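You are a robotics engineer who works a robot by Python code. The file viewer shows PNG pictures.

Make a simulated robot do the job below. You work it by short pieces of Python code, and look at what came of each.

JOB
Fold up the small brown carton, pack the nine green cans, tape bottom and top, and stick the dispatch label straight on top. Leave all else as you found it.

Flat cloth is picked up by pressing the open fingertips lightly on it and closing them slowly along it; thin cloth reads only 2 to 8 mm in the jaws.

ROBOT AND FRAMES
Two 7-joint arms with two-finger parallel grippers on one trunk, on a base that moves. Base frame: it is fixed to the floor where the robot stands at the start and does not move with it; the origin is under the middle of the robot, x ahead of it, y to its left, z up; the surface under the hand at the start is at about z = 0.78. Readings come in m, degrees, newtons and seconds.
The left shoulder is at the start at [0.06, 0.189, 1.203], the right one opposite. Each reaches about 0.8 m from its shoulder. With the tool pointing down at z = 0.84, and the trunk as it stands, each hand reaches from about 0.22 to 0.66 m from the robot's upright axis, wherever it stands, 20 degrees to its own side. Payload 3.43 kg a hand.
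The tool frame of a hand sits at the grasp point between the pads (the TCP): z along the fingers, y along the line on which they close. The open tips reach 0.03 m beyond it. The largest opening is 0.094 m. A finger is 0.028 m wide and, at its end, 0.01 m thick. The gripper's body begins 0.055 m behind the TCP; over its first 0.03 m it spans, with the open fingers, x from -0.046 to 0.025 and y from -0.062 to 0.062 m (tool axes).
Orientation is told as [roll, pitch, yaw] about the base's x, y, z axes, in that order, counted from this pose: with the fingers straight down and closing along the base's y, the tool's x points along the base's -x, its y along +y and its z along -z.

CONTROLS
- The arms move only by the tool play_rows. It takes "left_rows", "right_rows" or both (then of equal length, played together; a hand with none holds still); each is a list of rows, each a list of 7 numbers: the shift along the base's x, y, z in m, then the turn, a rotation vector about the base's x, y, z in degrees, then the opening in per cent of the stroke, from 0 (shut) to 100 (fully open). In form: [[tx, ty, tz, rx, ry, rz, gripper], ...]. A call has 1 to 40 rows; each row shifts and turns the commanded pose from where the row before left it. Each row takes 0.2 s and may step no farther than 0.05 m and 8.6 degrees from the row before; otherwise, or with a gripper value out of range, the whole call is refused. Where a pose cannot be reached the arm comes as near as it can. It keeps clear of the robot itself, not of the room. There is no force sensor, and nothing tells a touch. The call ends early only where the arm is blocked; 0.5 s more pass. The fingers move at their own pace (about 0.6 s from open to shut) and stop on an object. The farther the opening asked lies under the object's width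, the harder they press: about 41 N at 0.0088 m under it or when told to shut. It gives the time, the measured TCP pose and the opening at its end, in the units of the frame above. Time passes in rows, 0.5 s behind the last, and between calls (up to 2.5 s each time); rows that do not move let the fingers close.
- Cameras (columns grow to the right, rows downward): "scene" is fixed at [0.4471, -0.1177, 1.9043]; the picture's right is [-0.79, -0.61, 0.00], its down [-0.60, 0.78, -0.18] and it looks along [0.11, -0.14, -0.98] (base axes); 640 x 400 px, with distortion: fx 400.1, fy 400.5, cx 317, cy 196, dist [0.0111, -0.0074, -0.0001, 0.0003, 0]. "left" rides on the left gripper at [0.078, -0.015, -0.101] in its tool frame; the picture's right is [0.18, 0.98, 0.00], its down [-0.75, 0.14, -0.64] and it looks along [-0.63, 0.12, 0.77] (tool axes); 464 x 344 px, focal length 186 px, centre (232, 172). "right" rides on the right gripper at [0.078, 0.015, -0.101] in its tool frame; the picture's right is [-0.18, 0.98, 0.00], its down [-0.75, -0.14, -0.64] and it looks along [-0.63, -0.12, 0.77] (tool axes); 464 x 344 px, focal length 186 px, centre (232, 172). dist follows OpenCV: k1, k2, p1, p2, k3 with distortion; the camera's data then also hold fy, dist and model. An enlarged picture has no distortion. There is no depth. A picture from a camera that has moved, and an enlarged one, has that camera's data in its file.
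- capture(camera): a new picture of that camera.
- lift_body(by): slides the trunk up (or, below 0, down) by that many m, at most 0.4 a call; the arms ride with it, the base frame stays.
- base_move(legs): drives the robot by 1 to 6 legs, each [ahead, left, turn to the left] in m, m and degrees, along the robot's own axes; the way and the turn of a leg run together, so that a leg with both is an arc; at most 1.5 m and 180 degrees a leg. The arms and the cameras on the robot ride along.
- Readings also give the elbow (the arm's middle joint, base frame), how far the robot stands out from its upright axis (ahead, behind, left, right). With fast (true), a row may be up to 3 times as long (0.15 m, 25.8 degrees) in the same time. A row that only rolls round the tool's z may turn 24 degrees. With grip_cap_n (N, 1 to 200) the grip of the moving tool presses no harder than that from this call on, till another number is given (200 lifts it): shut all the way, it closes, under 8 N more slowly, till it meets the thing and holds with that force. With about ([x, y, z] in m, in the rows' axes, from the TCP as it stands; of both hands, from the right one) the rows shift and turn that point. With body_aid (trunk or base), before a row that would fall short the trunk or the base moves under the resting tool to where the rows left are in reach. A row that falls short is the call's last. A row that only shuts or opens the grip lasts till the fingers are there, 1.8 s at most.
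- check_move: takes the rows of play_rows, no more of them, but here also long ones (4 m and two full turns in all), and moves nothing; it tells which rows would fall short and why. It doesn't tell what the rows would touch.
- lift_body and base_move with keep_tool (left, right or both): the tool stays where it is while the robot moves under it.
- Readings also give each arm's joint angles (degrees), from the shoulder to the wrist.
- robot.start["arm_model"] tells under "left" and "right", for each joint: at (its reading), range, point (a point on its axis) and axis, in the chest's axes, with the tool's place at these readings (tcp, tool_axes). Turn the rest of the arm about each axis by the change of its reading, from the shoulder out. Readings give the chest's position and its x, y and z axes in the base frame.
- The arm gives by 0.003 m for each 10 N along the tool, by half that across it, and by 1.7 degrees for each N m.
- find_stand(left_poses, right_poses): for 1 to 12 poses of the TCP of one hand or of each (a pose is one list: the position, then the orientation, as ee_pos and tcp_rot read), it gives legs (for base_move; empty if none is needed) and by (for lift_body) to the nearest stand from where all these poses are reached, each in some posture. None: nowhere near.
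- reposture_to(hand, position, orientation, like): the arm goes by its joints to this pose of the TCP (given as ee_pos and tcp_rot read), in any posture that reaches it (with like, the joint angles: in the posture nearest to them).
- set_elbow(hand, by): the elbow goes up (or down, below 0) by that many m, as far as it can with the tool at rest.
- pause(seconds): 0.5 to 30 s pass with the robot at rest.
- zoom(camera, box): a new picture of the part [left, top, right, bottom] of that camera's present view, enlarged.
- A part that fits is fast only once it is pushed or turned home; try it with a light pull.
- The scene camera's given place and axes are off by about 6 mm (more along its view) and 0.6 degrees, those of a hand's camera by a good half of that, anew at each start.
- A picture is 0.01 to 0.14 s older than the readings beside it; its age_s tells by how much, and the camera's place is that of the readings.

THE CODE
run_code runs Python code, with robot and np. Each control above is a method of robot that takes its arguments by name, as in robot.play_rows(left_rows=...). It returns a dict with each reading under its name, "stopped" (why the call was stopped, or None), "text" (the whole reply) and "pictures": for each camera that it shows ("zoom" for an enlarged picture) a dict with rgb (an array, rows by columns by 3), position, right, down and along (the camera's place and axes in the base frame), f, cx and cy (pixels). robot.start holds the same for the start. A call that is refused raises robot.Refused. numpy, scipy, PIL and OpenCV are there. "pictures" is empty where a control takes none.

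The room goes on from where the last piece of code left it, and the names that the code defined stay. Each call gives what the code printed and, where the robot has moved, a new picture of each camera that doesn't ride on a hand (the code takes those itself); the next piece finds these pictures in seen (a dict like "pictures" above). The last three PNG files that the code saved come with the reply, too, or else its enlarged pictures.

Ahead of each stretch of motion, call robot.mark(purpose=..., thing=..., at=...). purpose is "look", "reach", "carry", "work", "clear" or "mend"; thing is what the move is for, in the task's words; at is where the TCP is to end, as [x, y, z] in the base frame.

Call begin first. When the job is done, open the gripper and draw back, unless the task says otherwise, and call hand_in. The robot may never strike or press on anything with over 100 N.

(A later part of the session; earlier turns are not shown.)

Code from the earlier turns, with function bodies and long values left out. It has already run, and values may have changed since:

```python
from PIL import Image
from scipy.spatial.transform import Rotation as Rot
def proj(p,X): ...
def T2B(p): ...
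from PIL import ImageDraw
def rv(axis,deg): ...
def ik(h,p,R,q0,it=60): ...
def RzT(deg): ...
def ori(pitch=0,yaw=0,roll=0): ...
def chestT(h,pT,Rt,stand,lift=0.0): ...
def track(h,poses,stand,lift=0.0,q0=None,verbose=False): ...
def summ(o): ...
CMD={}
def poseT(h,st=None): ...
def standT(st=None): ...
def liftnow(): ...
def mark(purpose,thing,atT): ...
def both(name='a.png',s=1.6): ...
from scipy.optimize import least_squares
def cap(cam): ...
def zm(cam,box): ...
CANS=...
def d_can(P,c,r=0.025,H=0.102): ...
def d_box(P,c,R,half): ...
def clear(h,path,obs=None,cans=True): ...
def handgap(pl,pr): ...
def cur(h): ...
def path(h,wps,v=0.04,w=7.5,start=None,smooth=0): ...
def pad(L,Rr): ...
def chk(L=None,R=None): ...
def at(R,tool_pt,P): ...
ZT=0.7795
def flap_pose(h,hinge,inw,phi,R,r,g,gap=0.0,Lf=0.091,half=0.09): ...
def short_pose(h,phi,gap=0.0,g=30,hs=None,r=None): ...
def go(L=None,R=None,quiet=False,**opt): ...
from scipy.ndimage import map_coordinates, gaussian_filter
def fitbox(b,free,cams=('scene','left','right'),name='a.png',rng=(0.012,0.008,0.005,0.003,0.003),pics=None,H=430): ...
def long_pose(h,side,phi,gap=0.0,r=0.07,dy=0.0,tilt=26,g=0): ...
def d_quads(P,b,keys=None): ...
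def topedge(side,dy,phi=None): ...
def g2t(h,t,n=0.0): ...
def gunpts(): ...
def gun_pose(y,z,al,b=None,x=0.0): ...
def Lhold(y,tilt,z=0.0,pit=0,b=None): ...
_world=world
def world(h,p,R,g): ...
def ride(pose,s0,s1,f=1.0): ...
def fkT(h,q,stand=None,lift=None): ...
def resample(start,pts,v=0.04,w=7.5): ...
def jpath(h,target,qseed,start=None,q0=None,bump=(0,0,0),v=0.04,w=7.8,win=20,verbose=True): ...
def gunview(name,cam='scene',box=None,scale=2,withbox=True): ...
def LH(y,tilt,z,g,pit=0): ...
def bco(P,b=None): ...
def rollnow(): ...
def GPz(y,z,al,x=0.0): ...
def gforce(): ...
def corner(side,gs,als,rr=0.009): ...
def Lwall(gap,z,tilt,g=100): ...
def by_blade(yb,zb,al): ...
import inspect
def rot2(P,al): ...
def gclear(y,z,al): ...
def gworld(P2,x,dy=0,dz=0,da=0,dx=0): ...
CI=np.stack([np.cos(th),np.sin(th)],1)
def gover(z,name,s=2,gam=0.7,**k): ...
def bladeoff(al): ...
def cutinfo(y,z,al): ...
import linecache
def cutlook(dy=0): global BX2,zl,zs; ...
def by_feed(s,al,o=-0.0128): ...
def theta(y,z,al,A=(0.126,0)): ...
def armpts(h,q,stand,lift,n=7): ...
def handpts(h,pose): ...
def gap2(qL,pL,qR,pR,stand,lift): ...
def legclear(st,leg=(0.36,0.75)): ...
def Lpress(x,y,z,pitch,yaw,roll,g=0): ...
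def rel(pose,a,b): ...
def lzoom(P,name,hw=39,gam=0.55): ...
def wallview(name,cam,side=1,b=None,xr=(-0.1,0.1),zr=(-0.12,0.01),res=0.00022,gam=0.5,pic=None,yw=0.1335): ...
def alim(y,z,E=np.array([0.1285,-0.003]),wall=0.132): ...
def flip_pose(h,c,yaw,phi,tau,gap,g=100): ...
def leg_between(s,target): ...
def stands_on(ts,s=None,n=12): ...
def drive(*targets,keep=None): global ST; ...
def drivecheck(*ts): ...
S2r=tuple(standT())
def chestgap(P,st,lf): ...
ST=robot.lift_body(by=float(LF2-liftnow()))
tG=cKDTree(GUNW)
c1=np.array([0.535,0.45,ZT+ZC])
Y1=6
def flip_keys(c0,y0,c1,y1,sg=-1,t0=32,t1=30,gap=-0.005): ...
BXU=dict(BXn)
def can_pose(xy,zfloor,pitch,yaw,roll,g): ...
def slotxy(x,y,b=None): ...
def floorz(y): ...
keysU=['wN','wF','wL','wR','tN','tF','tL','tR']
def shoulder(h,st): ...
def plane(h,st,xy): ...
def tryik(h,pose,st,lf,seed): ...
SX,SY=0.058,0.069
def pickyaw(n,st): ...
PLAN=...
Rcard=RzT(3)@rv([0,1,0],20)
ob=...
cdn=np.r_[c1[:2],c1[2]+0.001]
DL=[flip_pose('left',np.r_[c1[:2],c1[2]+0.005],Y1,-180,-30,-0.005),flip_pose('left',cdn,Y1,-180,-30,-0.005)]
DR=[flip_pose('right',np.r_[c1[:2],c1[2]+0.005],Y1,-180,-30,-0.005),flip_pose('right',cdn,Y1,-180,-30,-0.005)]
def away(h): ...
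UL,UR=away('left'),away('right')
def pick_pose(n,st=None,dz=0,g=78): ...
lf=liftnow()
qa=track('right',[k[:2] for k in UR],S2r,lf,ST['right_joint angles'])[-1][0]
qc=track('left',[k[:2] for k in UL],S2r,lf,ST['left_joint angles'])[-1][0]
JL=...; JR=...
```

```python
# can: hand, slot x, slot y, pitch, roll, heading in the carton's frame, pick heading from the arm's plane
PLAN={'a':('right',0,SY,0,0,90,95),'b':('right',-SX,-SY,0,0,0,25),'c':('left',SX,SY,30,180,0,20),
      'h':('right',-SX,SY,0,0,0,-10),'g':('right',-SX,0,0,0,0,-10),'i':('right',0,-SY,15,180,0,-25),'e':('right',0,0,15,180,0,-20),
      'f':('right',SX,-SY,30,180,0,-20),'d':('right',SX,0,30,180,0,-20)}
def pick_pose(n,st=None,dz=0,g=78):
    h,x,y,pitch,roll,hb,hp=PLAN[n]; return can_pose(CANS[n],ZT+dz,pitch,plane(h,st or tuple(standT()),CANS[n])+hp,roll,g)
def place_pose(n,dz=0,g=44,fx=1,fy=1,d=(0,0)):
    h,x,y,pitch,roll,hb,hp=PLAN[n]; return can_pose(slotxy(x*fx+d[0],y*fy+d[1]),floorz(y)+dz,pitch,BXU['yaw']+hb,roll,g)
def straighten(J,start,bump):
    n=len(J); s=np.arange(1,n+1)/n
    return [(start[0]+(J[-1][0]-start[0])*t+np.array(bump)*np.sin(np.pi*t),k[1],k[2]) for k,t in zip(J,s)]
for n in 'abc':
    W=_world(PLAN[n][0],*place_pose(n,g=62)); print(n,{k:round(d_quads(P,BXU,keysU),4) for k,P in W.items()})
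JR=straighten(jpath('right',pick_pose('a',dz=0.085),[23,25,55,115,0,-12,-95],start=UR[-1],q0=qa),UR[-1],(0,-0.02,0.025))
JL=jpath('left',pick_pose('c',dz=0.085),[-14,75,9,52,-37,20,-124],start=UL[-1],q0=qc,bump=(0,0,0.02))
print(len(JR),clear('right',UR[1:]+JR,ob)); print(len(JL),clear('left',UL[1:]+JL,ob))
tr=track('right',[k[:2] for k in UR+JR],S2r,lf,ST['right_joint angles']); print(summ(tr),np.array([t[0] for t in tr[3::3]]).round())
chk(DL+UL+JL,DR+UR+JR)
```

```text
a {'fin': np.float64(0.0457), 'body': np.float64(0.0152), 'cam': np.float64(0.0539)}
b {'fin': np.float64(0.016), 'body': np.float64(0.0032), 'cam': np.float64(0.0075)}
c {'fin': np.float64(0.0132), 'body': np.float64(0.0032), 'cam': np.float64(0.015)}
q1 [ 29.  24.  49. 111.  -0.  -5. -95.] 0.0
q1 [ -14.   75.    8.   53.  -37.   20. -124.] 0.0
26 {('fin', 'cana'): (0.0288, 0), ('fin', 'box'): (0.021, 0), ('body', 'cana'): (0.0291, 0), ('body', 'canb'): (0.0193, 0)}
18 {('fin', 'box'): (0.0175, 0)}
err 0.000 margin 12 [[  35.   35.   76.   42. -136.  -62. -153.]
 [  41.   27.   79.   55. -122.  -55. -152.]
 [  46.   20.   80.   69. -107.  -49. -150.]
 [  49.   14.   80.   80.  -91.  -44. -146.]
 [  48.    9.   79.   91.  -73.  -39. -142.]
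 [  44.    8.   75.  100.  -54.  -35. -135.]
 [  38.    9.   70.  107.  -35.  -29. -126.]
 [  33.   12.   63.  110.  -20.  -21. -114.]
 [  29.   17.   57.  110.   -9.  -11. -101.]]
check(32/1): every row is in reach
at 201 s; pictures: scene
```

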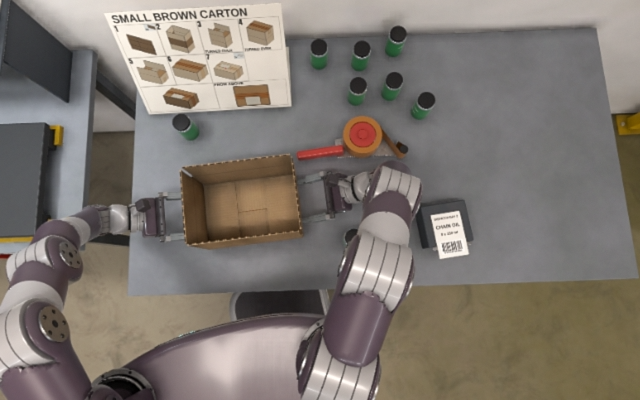

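```python
mark('carry','small brown carton',DR[-1][0])
go(DL,DR)
mark('clear','small brown carton',UR[-1][0])
go(UL,UR,quiet=True)
BX=dict(BXU)
mark('reach','green can',JR[-1][0])
go(JL,JR)
BXU=fitbox(BXU,['x','y','yaw'],['scene'],'fit.png'); BX=dict(BXU)
both('a.png')
```

```text
t 201.5 stopped None stand [ 0.1271  0.4207 11.6   ] lift 0.078
L [0.5185 0.6157 0.8548] dev mm [0.3 6.1 3.3] deg [-0.2 -0.  -0.2] w 0.094 q [  15   78   46   36 -120  -69 -159]
R [0.5537 0.2842 0.854 ] dev mm [ 2.  -6.2  2.5] deg [ 0.3 -0.2 -0.2] w 0.0933 q [  33   78   36   54 -122  -66 -169]
t 210.4 stopped None stand [ 0.1271  0.4206 11.6   ] lift 0.091
L [0.7706 0.632  0.959 ] dev mm [ 1.6 -1.2  0.5] deg [ 0.1  0.  -0. ] w 0.0741 q [ -14   86  -12   65  -41   18 -119]
R [0.4507 0.179  0.9591] dev mm [-0.3  1.  -1.4] deg [0.3 0.  0.3] w 0.0739 q [ 28  25  53 108  -3  -6 -92]
{'x': 0.5397, 'y': 0.4555, 'yaw': 6.1} n [360] med mm 0.8
at 210 s; pictures: scene, fit.png, a.png
```

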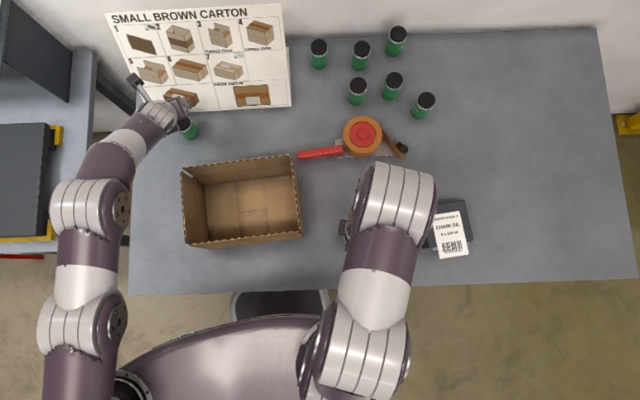

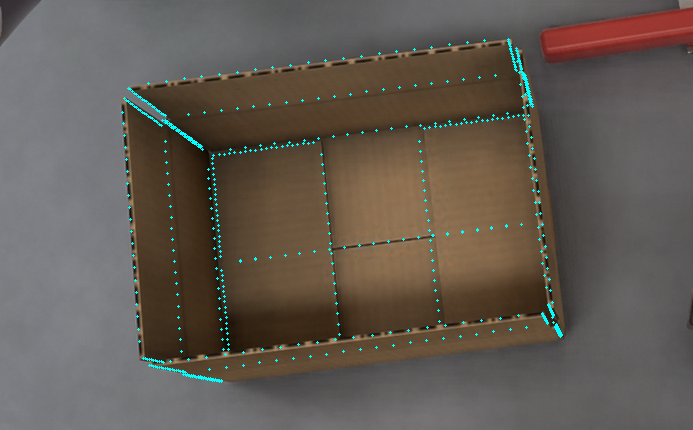

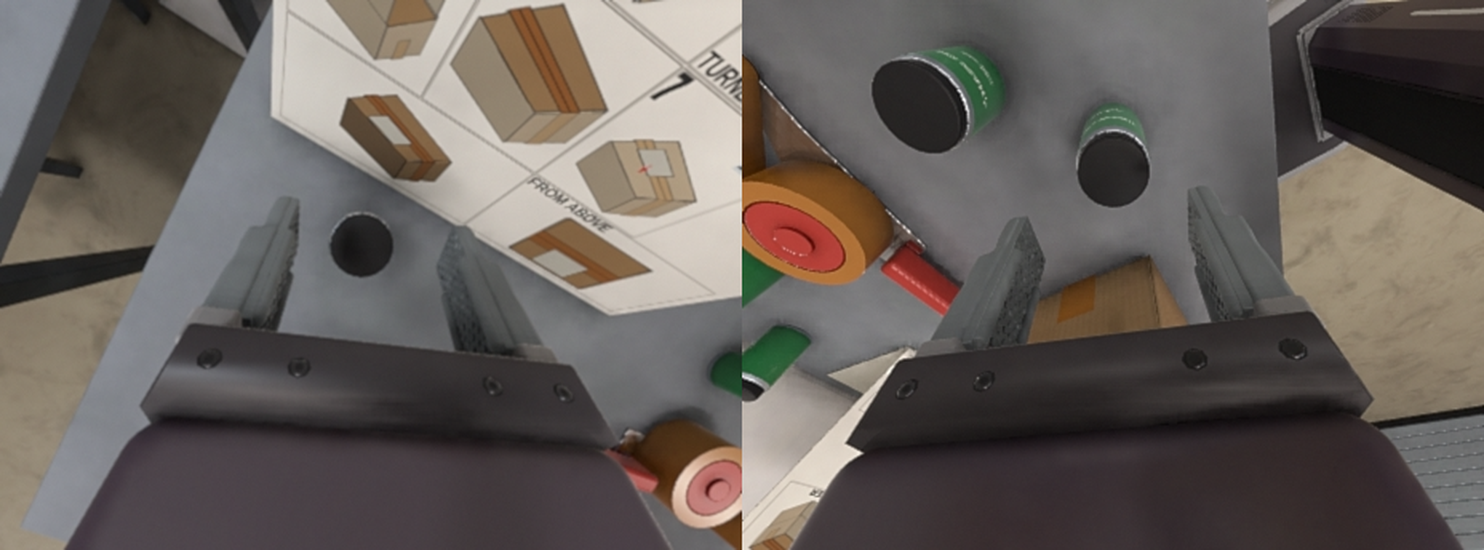

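```python
def canzoom(cam,xy,z0=ZT,hw=45):
    f=cap(cam); uv=proj(f,T2B([xy[0],xy[1],z0+0.07]))[0]; H,W=f['rgb'].shape[:2]; hh=hw*H/W; uv=np.clip(uv,[hw,hh],[W-hw,H-hh])
    return zm(cam,[uv[0]-hw,uv[1]-hh,uv[0]+hw,uv[1]+hh])
def candraw(z,xy,z0=ZT,H=0.10,s=1.4):
    im=Image.fromarray(np.clip((z['rgb']/255.)**0.6*255,0,255).astype(np.uint8)).resize((int(z['rgb'].shape[1]*s),int(z['rgb'].shape[0]*s)),Image.LANCZOS); d=ImageDraw.Draw(im)
    for r,h,col in ((0.025,0,(255,0,255)),(0.023,H,(0,255,255))):
        for u,v in proj(z,T2B(np.c_[xy[0]+r*CI[::2,0],xy[1]+r*CI[::2,1],np.full(45,z0+h)]))*s: d.ellipse([u-1,v-1,u+1,v+1],fill=col)
    return np.array(im)
za,zb,zc=canzoom('right',CANS['a']),canzoom('right',CANS['b'],hw=60),canzoom('left',CANS['c'])
Image.fromarray(np.hstack([candraw(za,CANS['a']),candraw(zb,CANS['b']),candraw(zc,CANS['c'])])).save('a.png')
```

```text
at 210 s; pictures: a.png
```

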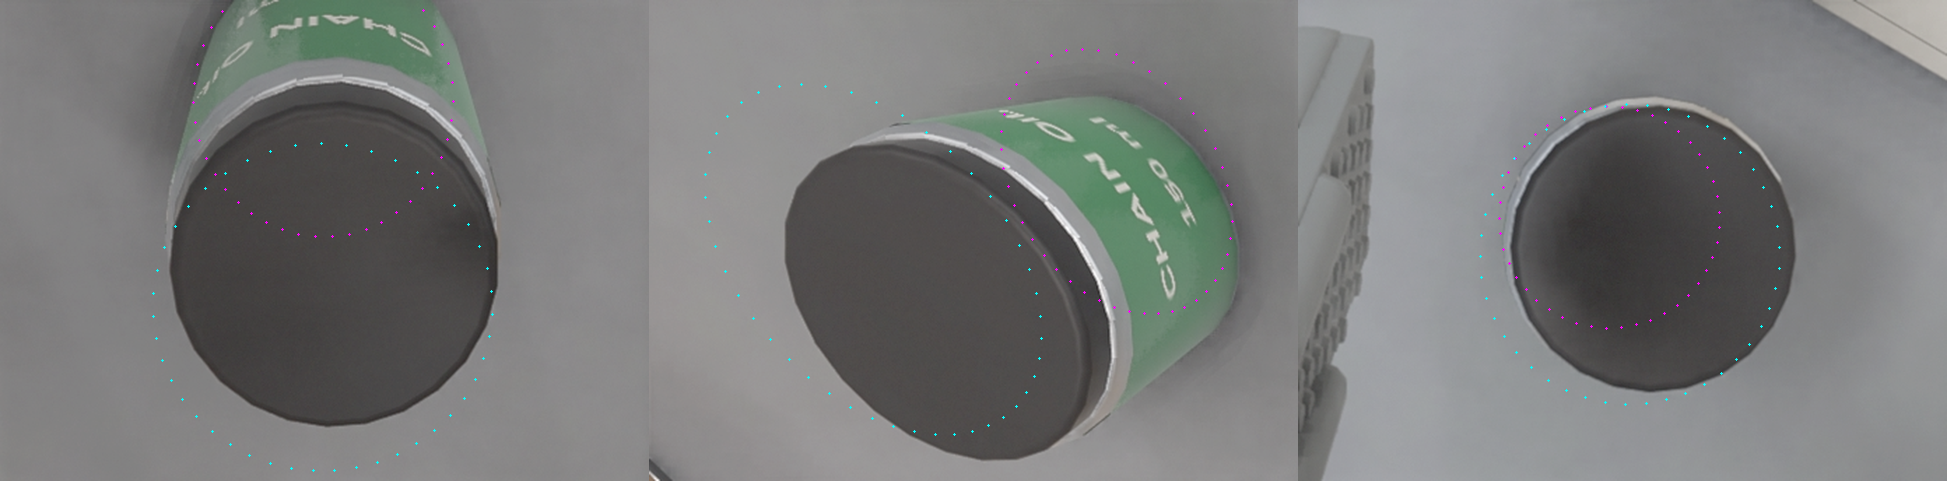

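```python
from scipy.spatial import ConvexHull
CG=dict(H=0.097,R=0.025,rc=0.023,hs=0.012)
def can3d(x,y,z0,g):
    return np.vstack([np.c_[x+r*CI[:,0],y+r*CI[:,1],np.full(len(CI),z0+h)] for r,h in ((g['R'],0.001),(g['R'],g['H']-g['hs']),(g['rc'],g['H']-0.0005))])
def canmeas(p,xy,z0,g,rng,only=None):
    P=can3d(*xy,z0,g); uv=proj(p,T2B(P)); hv=ConvexHull(uv).vertices; n=len(CI)
    gimg=p.setdefault('_g',gaussian_filter(np.log(p['rgb'].astype(float)+15),(1,1,0))); out=[]; Hh,Ww=gimg.shape[:2]
    for a,b in zip(hv,np.roll(hv,-1)):
        L=np.linalg.norm(uv[b]-uv[a]); t=(uv[b]-uv[a])/L; nn=np.array([t[1],-t[0]])
        for f_ in ([0.5] if a//n==b//n else np.linspace(0.1,0.9,max(1,min(12,int(L/12))))):
            if only is not None and not(a//n in only and b//n in only): continue
            X0=uv[a]+(uv[b]-uv[a])*f_; k=p['f']/((T2B(P[a])-p['position'])@p['along'])
            if not(3<X0[0]<Ww-3 and 3<X0[1]<Hh-3): continue
            s=np.arange(-rng*k,rng*k+.1,.5); X=X0+s[:,None]*nn-.5
            prof=np.stack([map_coordinates(gimg[...,c],[X[:,1],X[:,0]],order=1,mode='nearest') for c in range(3)],1)
            gr=np.linalg.norm(np.gradient(prof,axis=0),axis=1)*np.exp(-.5*(s/(rng*k))**2); j=gr.argmax()
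            if gr[j]>0.015 and 0<j<len(s)-1: out.append((a,b,f_,X0+s[j]*nn,nn,k))
    return out
def canfit(items,free=(),g=None,rngs=(0.008,0.005,0.003,0.002,0.0015),only=None):
    """items: (picture,xy,z0)"""
    g=dict(g or CG); xy=[np.array(i[1],float) for i in items]
    for rng in rngs:
        M=[canmeas(i[0],c,i[2],g,rng,only) for i,c in zip(items,xy)]
        A=[[np.array([m[j] for m in Mi]) for j in range(6)] for Mi in M]
        def res(v):
            gg=dict(g); gg.update(zip(free,v[2*len(items):]/1000)); out=[]
            for k_,(i,(a,b,f_,X,nn,k)) in enumerate(zip(items,A)):
                uv=proj(i[0],T2B(can3d(*v[2*k_:2*k_+2]/1000,i[2],gg))); out.append((((uv[a]+(uv[b]-uv[a])*f_[:,None])-X)*nn).sum(1)/k*1000)
            return np.concatenate(out)
        s=least_squares(res,np.r_[np.concatenate(xy),[g[k] for k in free]]*1000,loss='cauchy',f_scale=max(0.4,rng*200))
        xy=list(s.x[:2*len(items)].reshape(-1,2)/1000); g.update(zip(free,s.x[2*len(items):]/1000))
    return xy,g,round(float(np.median(np.abs(s.fun))),2)
za,zb,zc=canzoom('right',CANS['a'],hw=70),canzoom('right',CANS['b'],hw=70),canzoom('left',CANS['c'],hw=60)
xy,g,r=canfit([(za,CANS['a'],ZT),(zb,np.array(CANS['b'])+[-0.003,0.003],ZT),(zc,CANS['c'],ZT)],free=('H','R','rc'),g=dict(CG,H=0.095))
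print(np.round(xy,4),g,r)
Image.fromarray(np.hstack([candraw(z,c,H=g['H']) for z,c in zip((za,zb,zc),xy)])).save('a.png')
zs=[canzoom('scene',CANS[n],hw=53) for n in 'defghi']
xys,gs,r=canfit([(z,CANS[n],ZT) for z,n in zip(zs,'defghi')],free=('H','R','rc'),g=g,rngs=(0.005,0.003,0.002))
print(np.round(xys,4),gs,r)
```

```text
[[0.4486 0.1766]
 [0.5355 0.1026]
 [0.7781 0.6321]] {'H': np.float64(0.09112173217068945), 'R': np.float64(0.023496617978037676), 'rc': np.float64(0.022742357547493083), 'hs': 0.012} 0.16
[[ 0.9887  0.2528]
 [ 0.9828  0.1318]
 [ 1.0264  0.0266]
 [ 0.873   0.1475]
 [ 0.8857  0.0456]
 [ 0.8239 -0.0395]] {'H': np.float64(0.08808039835970716), 'R': np.float64(0.024847872389751977), 'rc': np.float64(0.023201671105312578), 'hs': 0.012} 0.17
at 210 s; pictures: a.png
```

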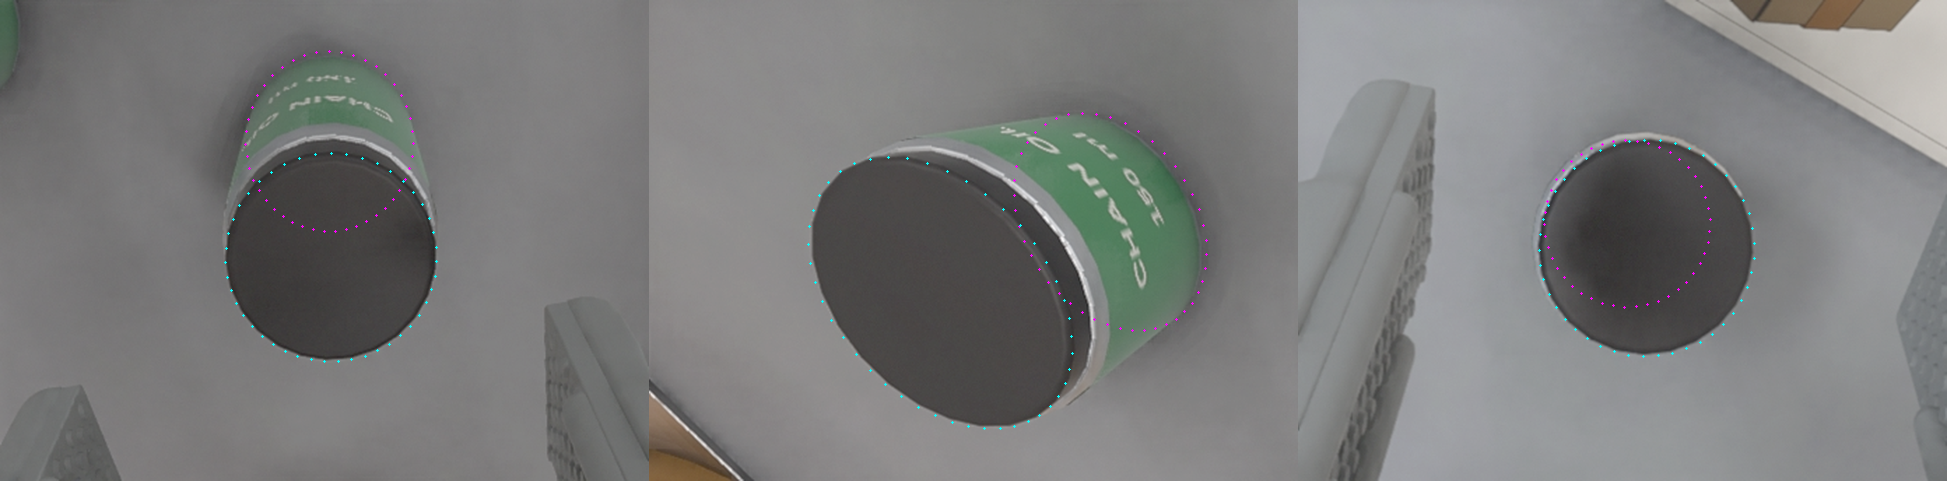

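```python
CG=dict(H=0.090,R=0.0245,rc=0.023,hs=0.012); HGR=0.080
CANS.update(a=tuple(xy[0]),b=tuple(xy[1]),c=tuple(xy[2])); CANS.update({n:tuple(c) for n,c in zip('defghi',xys)})
def grasp_rows(n):
    h=PLAN[n][0]; return path(h,[pick_pose(n,dz=0.045)+(1,),pick_pose(n,dz=0.015)+(1,),pick_pose(n)+(1,),pick_pose(n,g=70)+(1,),pick_pose(n,g=42)+(1,)])
GL,GR=grasp_rows('c'),grasp_rows('a')
print(clear('left',GL[:3],ob,cans=False),clear('right',GR[:3],ob,cans=False))
mark('reach','green can',GR[-1][0])
go(GL,GR)
both('a.png')
```

```text
{} {}
t 212.4 stopped None stand [ 0.1271  0.4206 11.6   ] lift 0.082
L [0.7713 0.6295 0.8713] dev mm [ 0.2  0.1 -1.2] deg [ 0.1  0.  -0.3] w 0.0488 q [ -14  101  -12   47  -36   20 -125]
R [0.4486 0.1805 0.8725] dev mm [ 0.   3.8 -2. ] deg [0.4 0.1 0.2] w 0.049 q [ 28  40  57  95  -2 -12 -92]
at 212 s; pictures: scene, a.png
```

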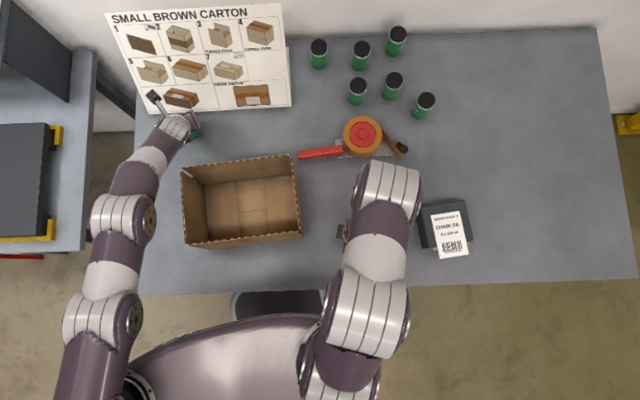

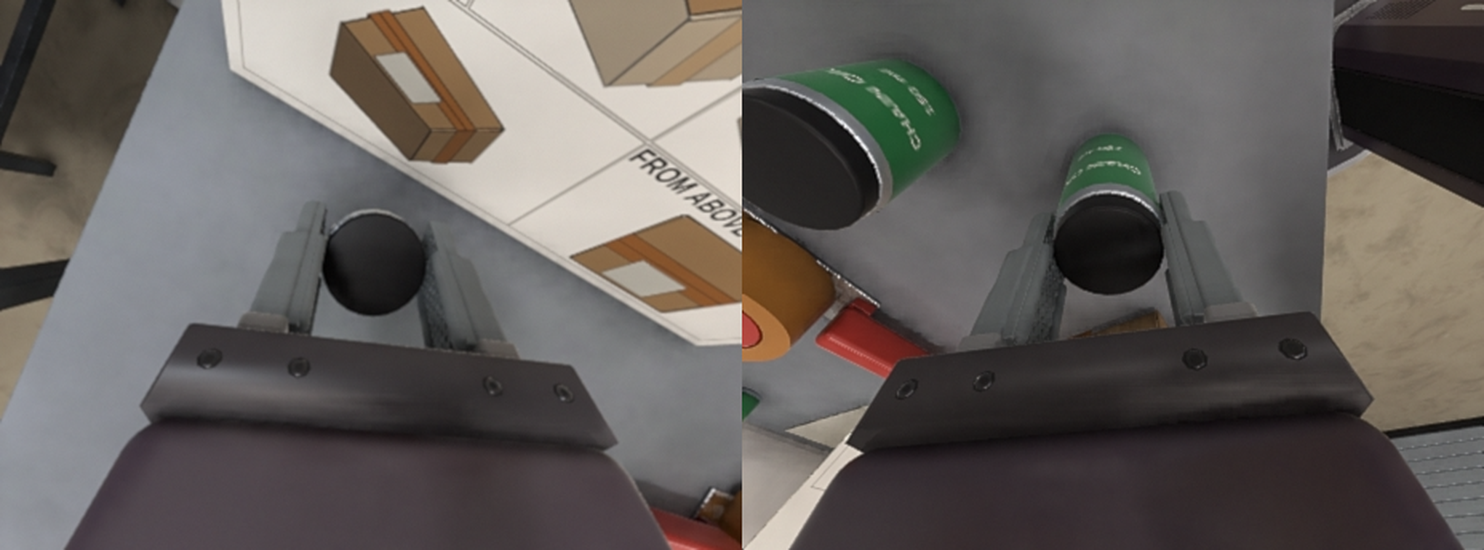

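```python
d_can.__defaults__=(0.025,0.092)
INH={}; PACKED={}
def took(n):
    h=PLAN[n][0]; p,R=poseT(h); v=R.T@(np.r_[CANS[n],ZT]-p); v[1]=0; INH[h]=v; CANS.pop(n); print(n,'in hand',v.round(4),'w',ST[h+'_gripper_width'])
def place_pose(n,dz=0,g=42,fx=1,fy=1,b=None,cor=(0,0,0)):
    h,x,y,pitch,roll,hb,hp=PLAN[n]; b=b or BXU; R=ori(pitch,b['yaw']+hb,roll)
    return (at(R,INH[h],np.r_[slotxy(x*fx,y*fy,b),floorz(y)+dz])-cor,R,g)
CANP=np.vstack([np.c_[0.0245*CI[::6],np.full(15,z)] for z in (0,0.03,0.06,0.09)])
def heldpts(h,k): return CANP+k[0]+k[1]@INH[h]
def heldclear(h,P):
    out={}
    for i,k in enumerate(P):
        Q=heldpts(h,k); D={m:f(Q,i) for m,f in ob.items()}; D.update({m:d_can(Q,c) for m,c in CANS.items()})
        for m,d in D.items():
            if d<0.025 and d<out.get(m,(9,))[0]: out[m]=(round(float(d),4),i)
    return out
def slerpR(Ra,Rb,t): return Rot.from_rotvec(Rot.from_matrix(Rb@Ra.T).as_rotvec()*t).as_matrix()@Ra
def arc(a,b,ztop,rise,fall,via=None,v=0.046,w=7.8,rot=(0.1,0.9),gfun=None):
    """pose a to pose b over the height ztop; the level way starts after 'rise' of climb and ends 'fall' above b"""
    up=ztop-a[0][2]; dn=ztop-b[0][2]; D=b[0]-a[0]; D[2]=0; L=np.linalg.norm(D)
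    P=np.array([a[0],a[0]+[0,0,min(rise,up)],a[0]+[0,0,up]+D/L*min(0.35*L,max(0,up-rise)*0.45),b[0]+[0,0,dn]-D/L*min(0.35*L,max(0,dn-fall)*0.45),b[0]+[0,0,min(fall,dn)],b[0]])
    for _ in range(3):
        Q=[P[0]]
        for p,q in zip(P,P[1:]):
            l=np.linalg.norm(q-p); f_=min(0.25,0.02/max(l,1e-6)); Q+=[p+(q-p)*f_,q-(q-p)*f_]
        P=np.array(Q+[P[-1]])
    s=np.r_[0,np.cumsum(np.linalg.norm(np.diff(P,axis=0),axis=1)+1e-9)]; S=np.linspace(0,s[-1],120)[1:]; P=np.stack([np.interp(S,s,P[:,i]) for i in range(3)],1); t=S/s[-1]
    u=np.clip((t-rot[0])/(rot[1]-rot[0]),0,1)
    Rs=[slerpR(a[1],b[1],x) for x in u] if via is None else [via(x) for x in u]
    return resample(a,[(p,R,(a[2]+(b[2]-a[2])*x) if gfun is None else gfun(x)) for p,R,x in zip(P,Rs,t)],v,w)
def carry_rows(n,start=None,dz=0.13):
    h=PLAN[n][0]; a=start or cur(h); b=place_pose(n,dz,fy=0.85); return arc(a,b,place_pose(n,0.232)[0][2],0.10,0.085,rot=(0.12,0.75))
took('a'); took('c')
CR=carry_rows('a'); pl_,Rl_,gl_=cur('left')
CL=path('left',[(pl_+[-0.005,0,0.04],None,None),(pl_+[-0.04,0.03,0.14],None,None),(pl_+[-0.10,0.06,0.235],ori(30,20,180),None)],v=0.04)
CL,CR=pad(CL,CR); print(len(CR),heldclear('right',CR),clear('right',CR,ob),heldclear('left',CL),clear('left',CL,ob),handgap(CL,CR)); chk(CL,CR)
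```

```text
a in hand [0.0044 0.     0.093 ] w 0.049
c in hand [-0.0396  0.      0.0831] w 0.0488
14 {} {} {} {} (0.0501, 12)
check(14/1): every row is in reach
at 212 s; pictures: scene
```

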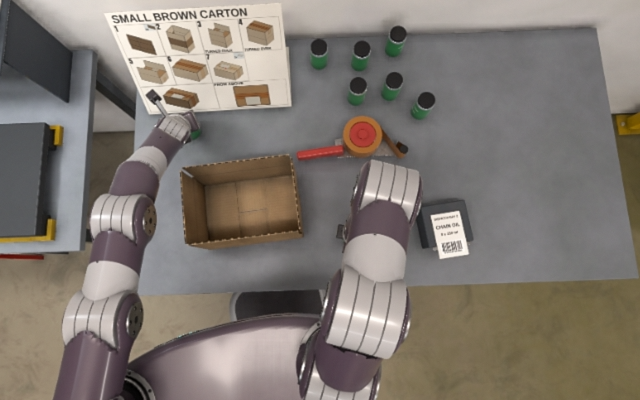

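```python
CL=path('left',[(pl_+[-0.005,0,0.04],None,None),(pl_+[-0.04,0.04,0.14],None,None),(pl_+[-0.09,0.09,0.235],ori(30,22,180),None)],v=0.04)
mark('carry','green can',place_pose('a')[0])
go(CL,CR)
def dev(h): return poseT(h)[0]-CMD[h][0]
def handbox(h,name='fit.png'):
    return fitbox(BXU,['x','y','yaw'],[h],name,rng=(0.008,0.005,0.003,0.002),H=600)
BH=handbox('right'); print(BXU['x'],BXU['y'],BXU['yaw'],dev('right'))
```

```text
t 216.3 stopped None stand [ 0.1271  0.4206 11.6   ] lift 0.079
L [0.6847 0.7189 1.108 ] dev mm [ 3.6 -0.5  0.5] deg [-0.2  0.1 -0.1] w 0.0488 q [  -3   50   -8  101  -40   10 -129]
R [0.5326 0.5187 1.0052] dev mm [-0.4  0.6 -3.8] deg [-0.   0.3 -0.1] w 0.049 q [-30  41  24  89   1  26 -55]
{'x': 0.5378, 'y': 0.4521, 'yaw': 5.6} n [140] med mm 0.8
0.5396790680728644 0.4554818930298771 6.09809170661373 [-0.0004  0.0006 -0.0038]
at 216 s; pictures: scene, fit.png
```

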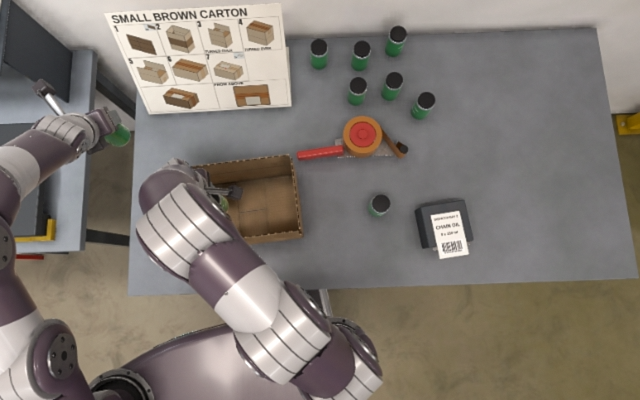

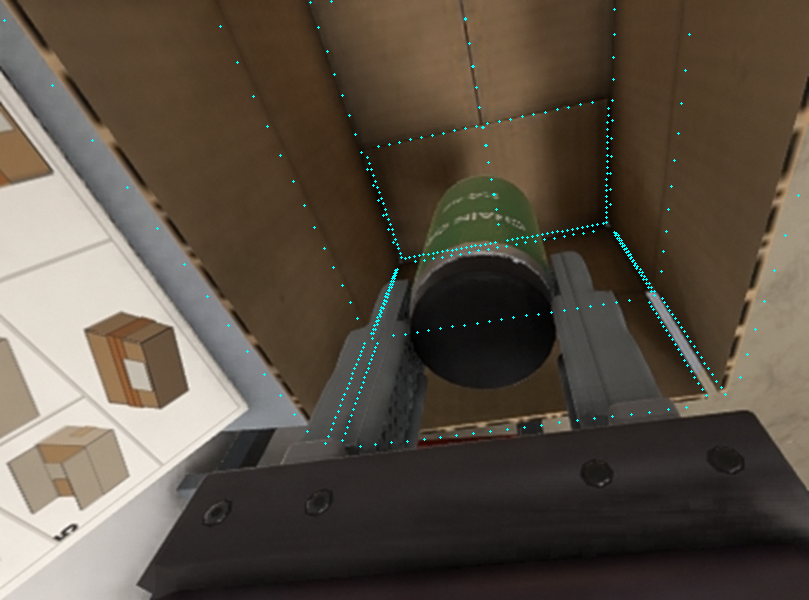

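```python
B1=fitbox(BH,['x','y','yaw','z0','tN','tF','tL'],['right'],'fit.png',rng=(0.008,0.005,0.003,0.002),H=600)
B2=fitbox(BXU,['x','y','yaw','tN','tF','tR'],['scene'],None,rng=(0.005,0.003,0.002))
def inhandfit(h,name=None):
    p,R=poseT(h); c=p+R@INH[h]; z=canzoom(h,c[:2],c[2],hw=60); xy,g,r=canfit([(z,c[:2],c[2])],rngs=(0.004,0.003,0.002))
    if name: Image.fromarray(candraw(z,xy[0],c[2],H=0.09)).save(name)
    return xy[0]-c[:2],r
print(inhandfit('right','a.png'),inhandfit('left','b.png'))
```

```text
{'x': 0.5389, 'y': 0.4525, 'yaw': 6.1, 'z0': 0.0031, 'tN': 2.3, 'tF': 3.2, 'tL': 1.7} n [157] med mm 0.6
{'x': 0.5392, 'y': 0.4557, 'yaw': 6.5, 'tN': 0.5, 'tF': 1.5, 'tR': -0.5} n [187] med mm 0.8
(array([0.0017, 0.0016]), 0.18) (array([-0.0012, -0.0023]), 0.34)
at 216 s; pictures: fit.png, a.png, b.png
```

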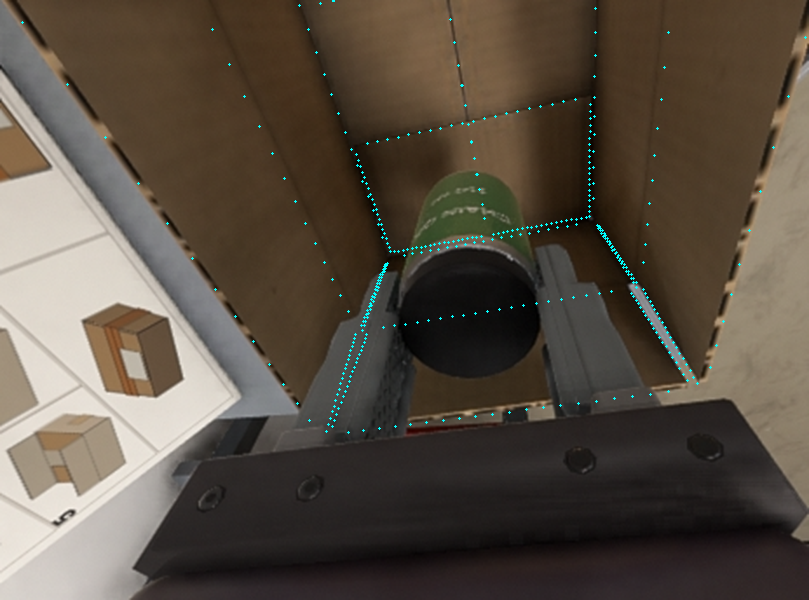

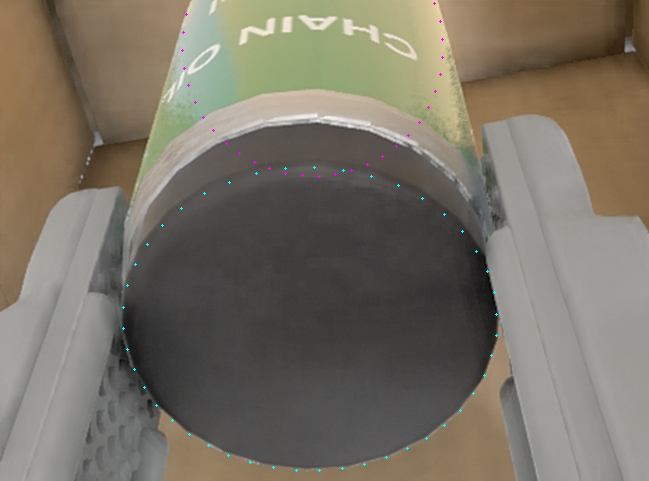

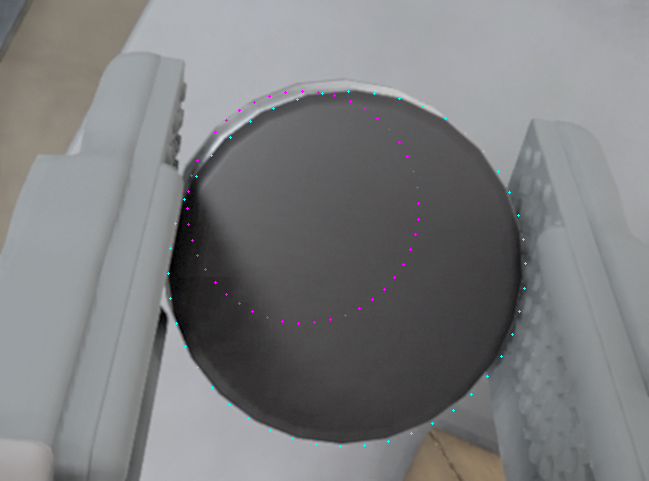

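```python
BXU.update(tN=1.5,tF=2.3,tL=1.5,tR=0.5,yaw=6.2); BX=dict(BXU)
for n in 'bhg': PLAN[n]=(PLAN[n][0],-0.056)+PLAN[n][2:]
def fix_inhand(h):
    d,r=inhandfit(h); print('in-hand shift',d.round(4),r)
    if np.linalg.norm(d)<0.006: INH[h]=INH[h]+poseT(h)[1].T@np.r_[d,0]
def place_rows(n,BH,cor,gopen=61):
    h=PLAN[n][0]; kw=dict(b=BH,cor=cor); outer=abs(PLAN[n][2])>0.01; f0=0.86 if outer else 1
    dn=path(h,[place_pose(n,0.095,fy=f0,**kw)+(1,),place_pose(n,0.06,fy=f0,**kw)+(1,),place_pose(n,0.03,fy=0.5*(1+f0),**kw)+(1,),place_pose(n,0.010,**kw)+(1,),place_pose(n,0.003,**kw)+(1,),place_pose(n,0.0,**kw)+(1,)])
    up=[place_pose(n,0.0,g=gopen,**kw),place_pose(n,0.012,g=gopen,**kw),place_pose(n,0.045,g=gopen,**kw),place_pose(n,0.085,g=gopen+4,fy=f0,**kw)]
    return dn,up
def return_rows(n,start,dz=0.075): 
    b=pick_pose(n,dz=dz); return arc(start,b,max(start[0][2]+0.055,b[0][2]+0.03),0.035,0.03,rot=(0.15,0.95))
fix_inhand('right'); fix_inhand('left')
dn,up=place_rows('a',B1,dev('right'))
RB=return_rows('b',up[-1])
CL=path('left',[place_pose('c',0.232,fy=1.0),place_pose('c',0.18,fy=0.86),place_pose('c',0.135,fy=0.86)],v=0.042)
Rall=up+RB; Lall=[cur('left')]*8+CL; Lall,Rall=pad(Lall,Rall)
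print(len(RB),clear('right',dn+Rall,ob),heldclear('left',CL),clear('left',CL,ob),handgap(Lall,Rall))
chk([cur('left')]*len(dn)+Lall,dn+Rall)
```

```text
in-hand shift [0.0017 0.0016] 0.18
in-hand shift [-0.0017 -0.0031] 0.55
15 {('body', 'box'): (0.0133, 6), ('fin', 'box'): (0.0095, 15)} {'box': (0.0051, 9)} {('fin', 'box'): (0.0091, 9)} (0.098, 4)
check(25/1): every row is in reach
at 216 s; pictures: scene, 789_zoom.png, 791_zoom.png
```

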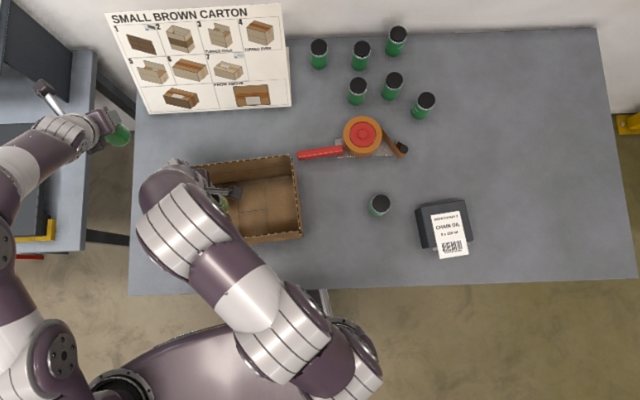

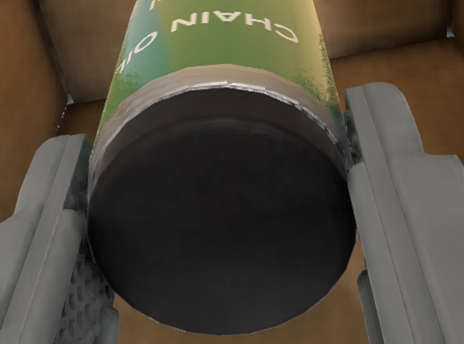

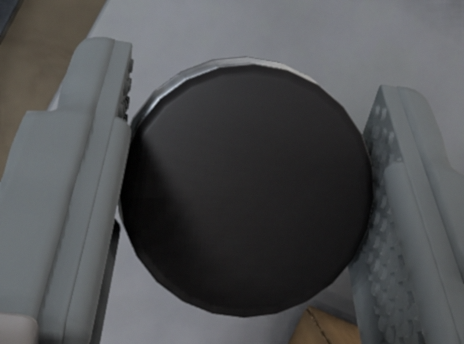

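```python
def return_rows(n,start,dz=0.075): 
    b=pick_pose(n,dz=dz); return arc(start,b,max(start[0][2]+0.075,b[0][2]+0.03),0.045,0.03,rot=(0.15,0.95))
RB=return_rows('b',up[-1])
CL=path('left',[place_pose('c',0.235,fx=0.75,fy=0.9),place_pose('c',0.18,fx=0.75,fy=0.86),place_pose('c',0.135,fx=0.8,fy=0.86)],v=0.042)
mark('carry','green can',dn[-1][0])
go(None,dn)
mark('clear','green can',up[-1][0])
go(None,up,quiet=True); PACKED['a']=slotxy(0,SY)
mark('reach','green can',RB[-1][0])
go([cur('left')]*4+CL,RB)
BHL=fitbox(BXU,['x','y','yaw'],['left'],'fit.png',rng=(0.008,0.005,0.003,0.002),H=600)
def lookcan(n):
    h=PLAN[n][0]; z=canzoom(h,CANS[n],hw=60); xy,g,r=canfit([(z,CANS[n],ZT)]); print(n,'shift',(xy[0]-CANS[n]).round(4),r); CANS[n]=tuple(xy[0]); return z
z=lookcan('b'); Image.fromarray(candraw(z,CANS['b'],H=0.09)).save('a.png')
```

```text
t 217.9 stopped None stand [ 0.1271  0.4206 11.6   ] lift 0.079
L [0.6849 0.7187 1.108 ] dev mm [ 3.8 -0.7  0.5] deg [-0.2  0.1 -0.1] w 0.0488 q [  -3   50   -8  101  -40   10 -129]
R [0.5301 0.5244 0.8807] dev mm [ 0.3  1.1 -2. ] deg [ 0.1  0.3 -0.3] w 0.049 q [-31  61  26  76   1  18 -54]
t 223.9 stopped None stand [ 0.1271  0.4206 11.6   ] lift 0.085
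L [0.5765 0.5181 1.012 ] dev mm [ 1.9 -3.1 -0.8] deg [ 0.1 -0.2  0.3] w 0.0488 q [ -30   21   57   83 -125   15  -32]
R [0.5376 0.1031 0.9468] dev mm [ 2.1  0.5 -2.7] deg [ 0.1 -0.2  0.1] w 0.073 q [ 36  40  35  96   0   9 -25]
{'x': 0.5394, 'y': 0.45, 'yaw': 5.7} n [157] med mm 0.5
b shift [-0.0001 -0.0002] 0.17
at 224 s; pictures: scene, fit.png, a.png
```

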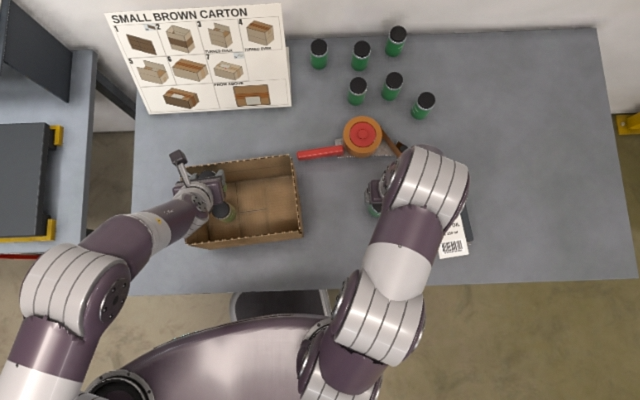

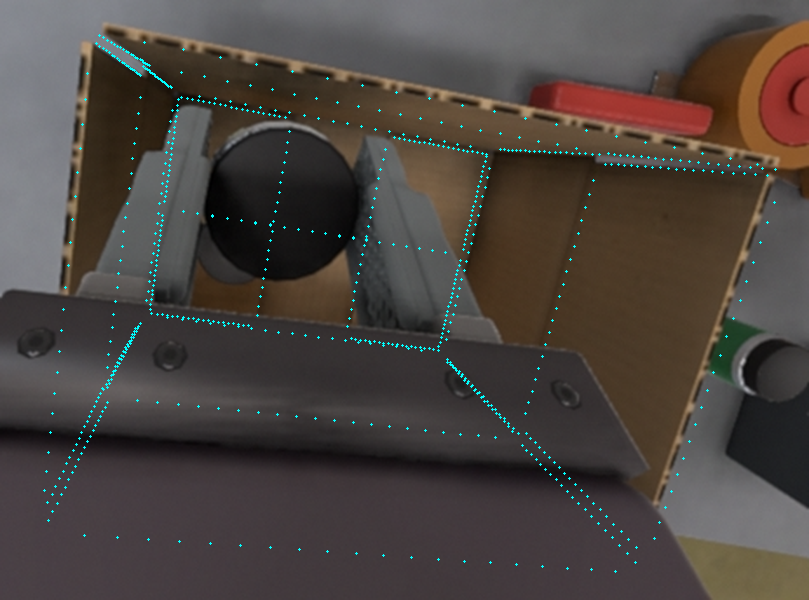

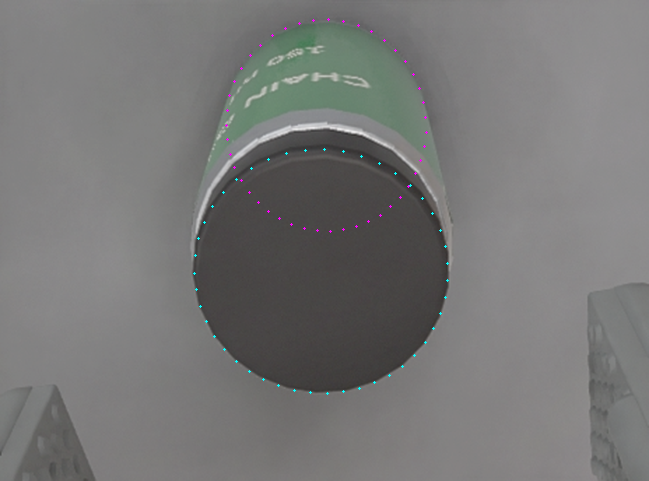

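```python
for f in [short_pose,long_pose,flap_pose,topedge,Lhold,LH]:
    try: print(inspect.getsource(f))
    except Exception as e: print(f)
dnL,upL=place_rows('c',BHL,dev('left'))
chk(dnL+upL,None); print(clear('left',dnL+upL,ob),heldclear('left',dnL))
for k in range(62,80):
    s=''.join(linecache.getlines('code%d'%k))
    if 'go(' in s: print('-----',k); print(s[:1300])
```

```text
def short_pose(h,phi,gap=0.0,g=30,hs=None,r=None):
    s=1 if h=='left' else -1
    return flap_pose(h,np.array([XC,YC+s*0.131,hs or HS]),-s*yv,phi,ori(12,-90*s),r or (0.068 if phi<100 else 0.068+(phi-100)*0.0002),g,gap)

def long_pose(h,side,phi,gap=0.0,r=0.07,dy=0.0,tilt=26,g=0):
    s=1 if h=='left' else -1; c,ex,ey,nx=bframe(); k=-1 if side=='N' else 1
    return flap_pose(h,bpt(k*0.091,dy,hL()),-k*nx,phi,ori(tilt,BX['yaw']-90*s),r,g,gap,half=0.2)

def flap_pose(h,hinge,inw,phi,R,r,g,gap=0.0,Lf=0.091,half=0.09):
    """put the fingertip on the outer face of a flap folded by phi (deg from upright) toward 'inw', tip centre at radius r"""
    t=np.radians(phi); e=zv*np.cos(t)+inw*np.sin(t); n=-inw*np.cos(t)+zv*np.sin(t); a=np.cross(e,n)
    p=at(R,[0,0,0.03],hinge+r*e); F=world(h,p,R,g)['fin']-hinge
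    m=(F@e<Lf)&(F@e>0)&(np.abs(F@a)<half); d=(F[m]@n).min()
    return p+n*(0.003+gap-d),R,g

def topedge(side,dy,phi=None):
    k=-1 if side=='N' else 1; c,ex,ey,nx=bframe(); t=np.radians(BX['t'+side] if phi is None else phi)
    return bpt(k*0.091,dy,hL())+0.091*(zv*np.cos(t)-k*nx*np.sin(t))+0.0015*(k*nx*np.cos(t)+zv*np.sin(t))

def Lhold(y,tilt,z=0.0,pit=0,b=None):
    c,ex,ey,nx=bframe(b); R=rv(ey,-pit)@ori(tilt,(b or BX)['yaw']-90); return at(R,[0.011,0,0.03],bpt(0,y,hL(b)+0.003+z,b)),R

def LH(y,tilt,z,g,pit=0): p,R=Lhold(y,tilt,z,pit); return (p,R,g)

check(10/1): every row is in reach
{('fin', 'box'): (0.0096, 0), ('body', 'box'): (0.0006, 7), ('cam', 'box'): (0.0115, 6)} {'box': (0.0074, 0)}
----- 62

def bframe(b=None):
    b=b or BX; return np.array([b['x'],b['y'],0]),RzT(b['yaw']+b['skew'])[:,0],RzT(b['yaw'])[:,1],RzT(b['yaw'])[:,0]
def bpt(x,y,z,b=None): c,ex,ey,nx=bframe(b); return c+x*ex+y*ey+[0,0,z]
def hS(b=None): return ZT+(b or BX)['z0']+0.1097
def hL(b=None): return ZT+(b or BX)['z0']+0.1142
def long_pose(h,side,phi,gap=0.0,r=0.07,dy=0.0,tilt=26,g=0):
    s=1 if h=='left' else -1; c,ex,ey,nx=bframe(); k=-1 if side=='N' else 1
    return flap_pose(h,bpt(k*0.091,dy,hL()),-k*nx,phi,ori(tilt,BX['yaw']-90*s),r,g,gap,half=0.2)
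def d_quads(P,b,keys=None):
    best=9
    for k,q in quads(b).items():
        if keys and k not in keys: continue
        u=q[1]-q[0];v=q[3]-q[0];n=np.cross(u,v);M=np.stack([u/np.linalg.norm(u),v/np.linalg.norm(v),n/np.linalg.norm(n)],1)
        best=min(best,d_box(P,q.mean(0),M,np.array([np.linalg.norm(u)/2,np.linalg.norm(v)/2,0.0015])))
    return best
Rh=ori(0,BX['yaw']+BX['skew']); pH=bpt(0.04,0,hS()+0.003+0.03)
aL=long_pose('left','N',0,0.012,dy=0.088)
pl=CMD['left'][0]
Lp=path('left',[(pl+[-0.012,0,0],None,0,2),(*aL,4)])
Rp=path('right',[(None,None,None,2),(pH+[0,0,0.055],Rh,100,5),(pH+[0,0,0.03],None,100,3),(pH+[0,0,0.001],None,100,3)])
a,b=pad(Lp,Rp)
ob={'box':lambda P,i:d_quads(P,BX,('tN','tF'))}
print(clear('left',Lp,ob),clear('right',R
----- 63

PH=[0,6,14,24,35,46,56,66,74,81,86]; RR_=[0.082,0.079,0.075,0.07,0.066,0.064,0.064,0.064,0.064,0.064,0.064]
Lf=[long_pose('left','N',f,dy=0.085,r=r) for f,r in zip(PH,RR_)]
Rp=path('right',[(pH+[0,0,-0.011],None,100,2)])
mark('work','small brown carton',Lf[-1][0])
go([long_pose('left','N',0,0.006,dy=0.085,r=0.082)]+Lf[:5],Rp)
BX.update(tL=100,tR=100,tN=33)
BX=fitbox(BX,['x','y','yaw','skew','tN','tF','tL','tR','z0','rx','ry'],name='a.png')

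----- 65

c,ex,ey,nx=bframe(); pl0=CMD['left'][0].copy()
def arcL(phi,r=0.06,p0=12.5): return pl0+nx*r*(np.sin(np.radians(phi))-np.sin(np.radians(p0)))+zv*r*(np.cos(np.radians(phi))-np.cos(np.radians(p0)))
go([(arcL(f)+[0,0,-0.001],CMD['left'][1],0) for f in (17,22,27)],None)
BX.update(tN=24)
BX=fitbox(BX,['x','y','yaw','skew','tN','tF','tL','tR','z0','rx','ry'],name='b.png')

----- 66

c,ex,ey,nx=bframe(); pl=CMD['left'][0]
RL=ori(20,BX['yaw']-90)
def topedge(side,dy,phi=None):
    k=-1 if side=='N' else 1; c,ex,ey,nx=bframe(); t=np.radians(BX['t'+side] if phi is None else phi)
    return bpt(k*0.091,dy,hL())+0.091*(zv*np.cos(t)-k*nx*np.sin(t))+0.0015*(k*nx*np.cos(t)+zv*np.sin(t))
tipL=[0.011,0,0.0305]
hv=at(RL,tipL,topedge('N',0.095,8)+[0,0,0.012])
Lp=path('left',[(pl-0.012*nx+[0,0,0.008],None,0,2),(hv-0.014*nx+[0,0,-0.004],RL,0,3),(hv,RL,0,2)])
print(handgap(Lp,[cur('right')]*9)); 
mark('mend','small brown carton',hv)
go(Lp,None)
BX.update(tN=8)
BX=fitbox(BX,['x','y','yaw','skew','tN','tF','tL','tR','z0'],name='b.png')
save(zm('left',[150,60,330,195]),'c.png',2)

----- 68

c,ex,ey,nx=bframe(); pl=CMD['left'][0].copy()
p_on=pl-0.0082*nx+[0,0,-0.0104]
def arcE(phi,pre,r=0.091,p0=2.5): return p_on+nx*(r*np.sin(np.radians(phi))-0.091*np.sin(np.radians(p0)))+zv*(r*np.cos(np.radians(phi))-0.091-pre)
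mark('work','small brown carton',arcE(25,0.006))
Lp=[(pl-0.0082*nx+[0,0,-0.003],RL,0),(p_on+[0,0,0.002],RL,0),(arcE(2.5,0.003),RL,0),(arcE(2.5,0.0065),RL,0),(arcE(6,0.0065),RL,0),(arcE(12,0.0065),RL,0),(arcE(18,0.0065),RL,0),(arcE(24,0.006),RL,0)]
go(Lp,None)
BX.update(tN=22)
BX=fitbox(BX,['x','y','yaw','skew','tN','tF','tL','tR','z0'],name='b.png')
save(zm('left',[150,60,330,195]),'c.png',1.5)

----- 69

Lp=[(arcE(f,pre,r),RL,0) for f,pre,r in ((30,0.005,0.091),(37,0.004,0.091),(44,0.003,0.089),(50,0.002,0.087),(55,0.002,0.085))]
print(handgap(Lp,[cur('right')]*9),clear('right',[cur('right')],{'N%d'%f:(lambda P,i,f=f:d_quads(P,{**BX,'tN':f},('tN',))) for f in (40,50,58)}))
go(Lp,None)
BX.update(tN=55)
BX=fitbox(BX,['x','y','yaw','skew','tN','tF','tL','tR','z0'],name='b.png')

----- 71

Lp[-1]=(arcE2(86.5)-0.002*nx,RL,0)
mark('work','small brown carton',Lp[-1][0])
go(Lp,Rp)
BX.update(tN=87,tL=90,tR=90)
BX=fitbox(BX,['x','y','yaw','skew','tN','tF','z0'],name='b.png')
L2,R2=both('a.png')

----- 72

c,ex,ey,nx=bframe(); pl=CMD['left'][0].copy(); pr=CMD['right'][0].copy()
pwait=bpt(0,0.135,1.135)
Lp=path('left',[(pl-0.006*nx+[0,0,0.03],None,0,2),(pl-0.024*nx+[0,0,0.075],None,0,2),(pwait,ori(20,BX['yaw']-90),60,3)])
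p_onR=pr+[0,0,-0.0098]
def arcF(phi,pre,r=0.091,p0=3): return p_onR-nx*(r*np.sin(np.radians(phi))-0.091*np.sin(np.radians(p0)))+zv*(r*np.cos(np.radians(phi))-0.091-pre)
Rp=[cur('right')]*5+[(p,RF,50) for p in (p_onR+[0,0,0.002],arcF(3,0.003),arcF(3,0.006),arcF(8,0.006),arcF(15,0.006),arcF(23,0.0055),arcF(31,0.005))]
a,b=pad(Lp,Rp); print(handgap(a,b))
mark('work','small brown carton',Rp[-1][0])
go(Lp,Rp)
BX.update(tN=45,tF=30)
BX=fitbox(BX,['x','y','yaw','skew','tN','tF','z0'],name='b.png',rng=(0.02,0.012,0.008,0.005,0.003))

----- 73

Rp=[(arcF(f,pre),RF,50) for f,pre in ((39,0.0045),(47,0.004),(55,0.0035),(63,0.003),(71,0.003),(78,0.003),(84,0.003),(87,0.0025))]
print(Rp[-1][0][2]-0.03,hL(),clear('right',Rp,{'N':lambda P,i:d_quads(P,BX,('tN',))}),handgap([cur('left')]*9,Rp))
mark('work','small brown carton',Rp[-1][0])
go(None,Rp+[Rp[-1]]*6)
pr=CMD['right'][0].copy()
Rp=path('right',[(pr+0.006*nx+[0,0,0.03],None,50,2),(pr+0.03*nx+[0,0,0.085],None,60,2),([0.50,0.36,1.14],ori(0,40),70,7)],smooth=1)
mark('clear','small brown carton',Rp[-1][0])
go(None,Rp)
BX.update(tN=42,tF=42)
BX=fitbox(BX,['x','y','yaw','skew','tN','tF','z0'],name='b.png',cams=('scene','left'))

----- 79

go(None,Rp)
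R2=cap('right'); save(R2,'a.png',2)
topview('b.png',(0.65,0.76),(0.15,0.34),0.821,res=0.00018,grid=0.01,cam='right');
at 224 s; pictures: scene
```

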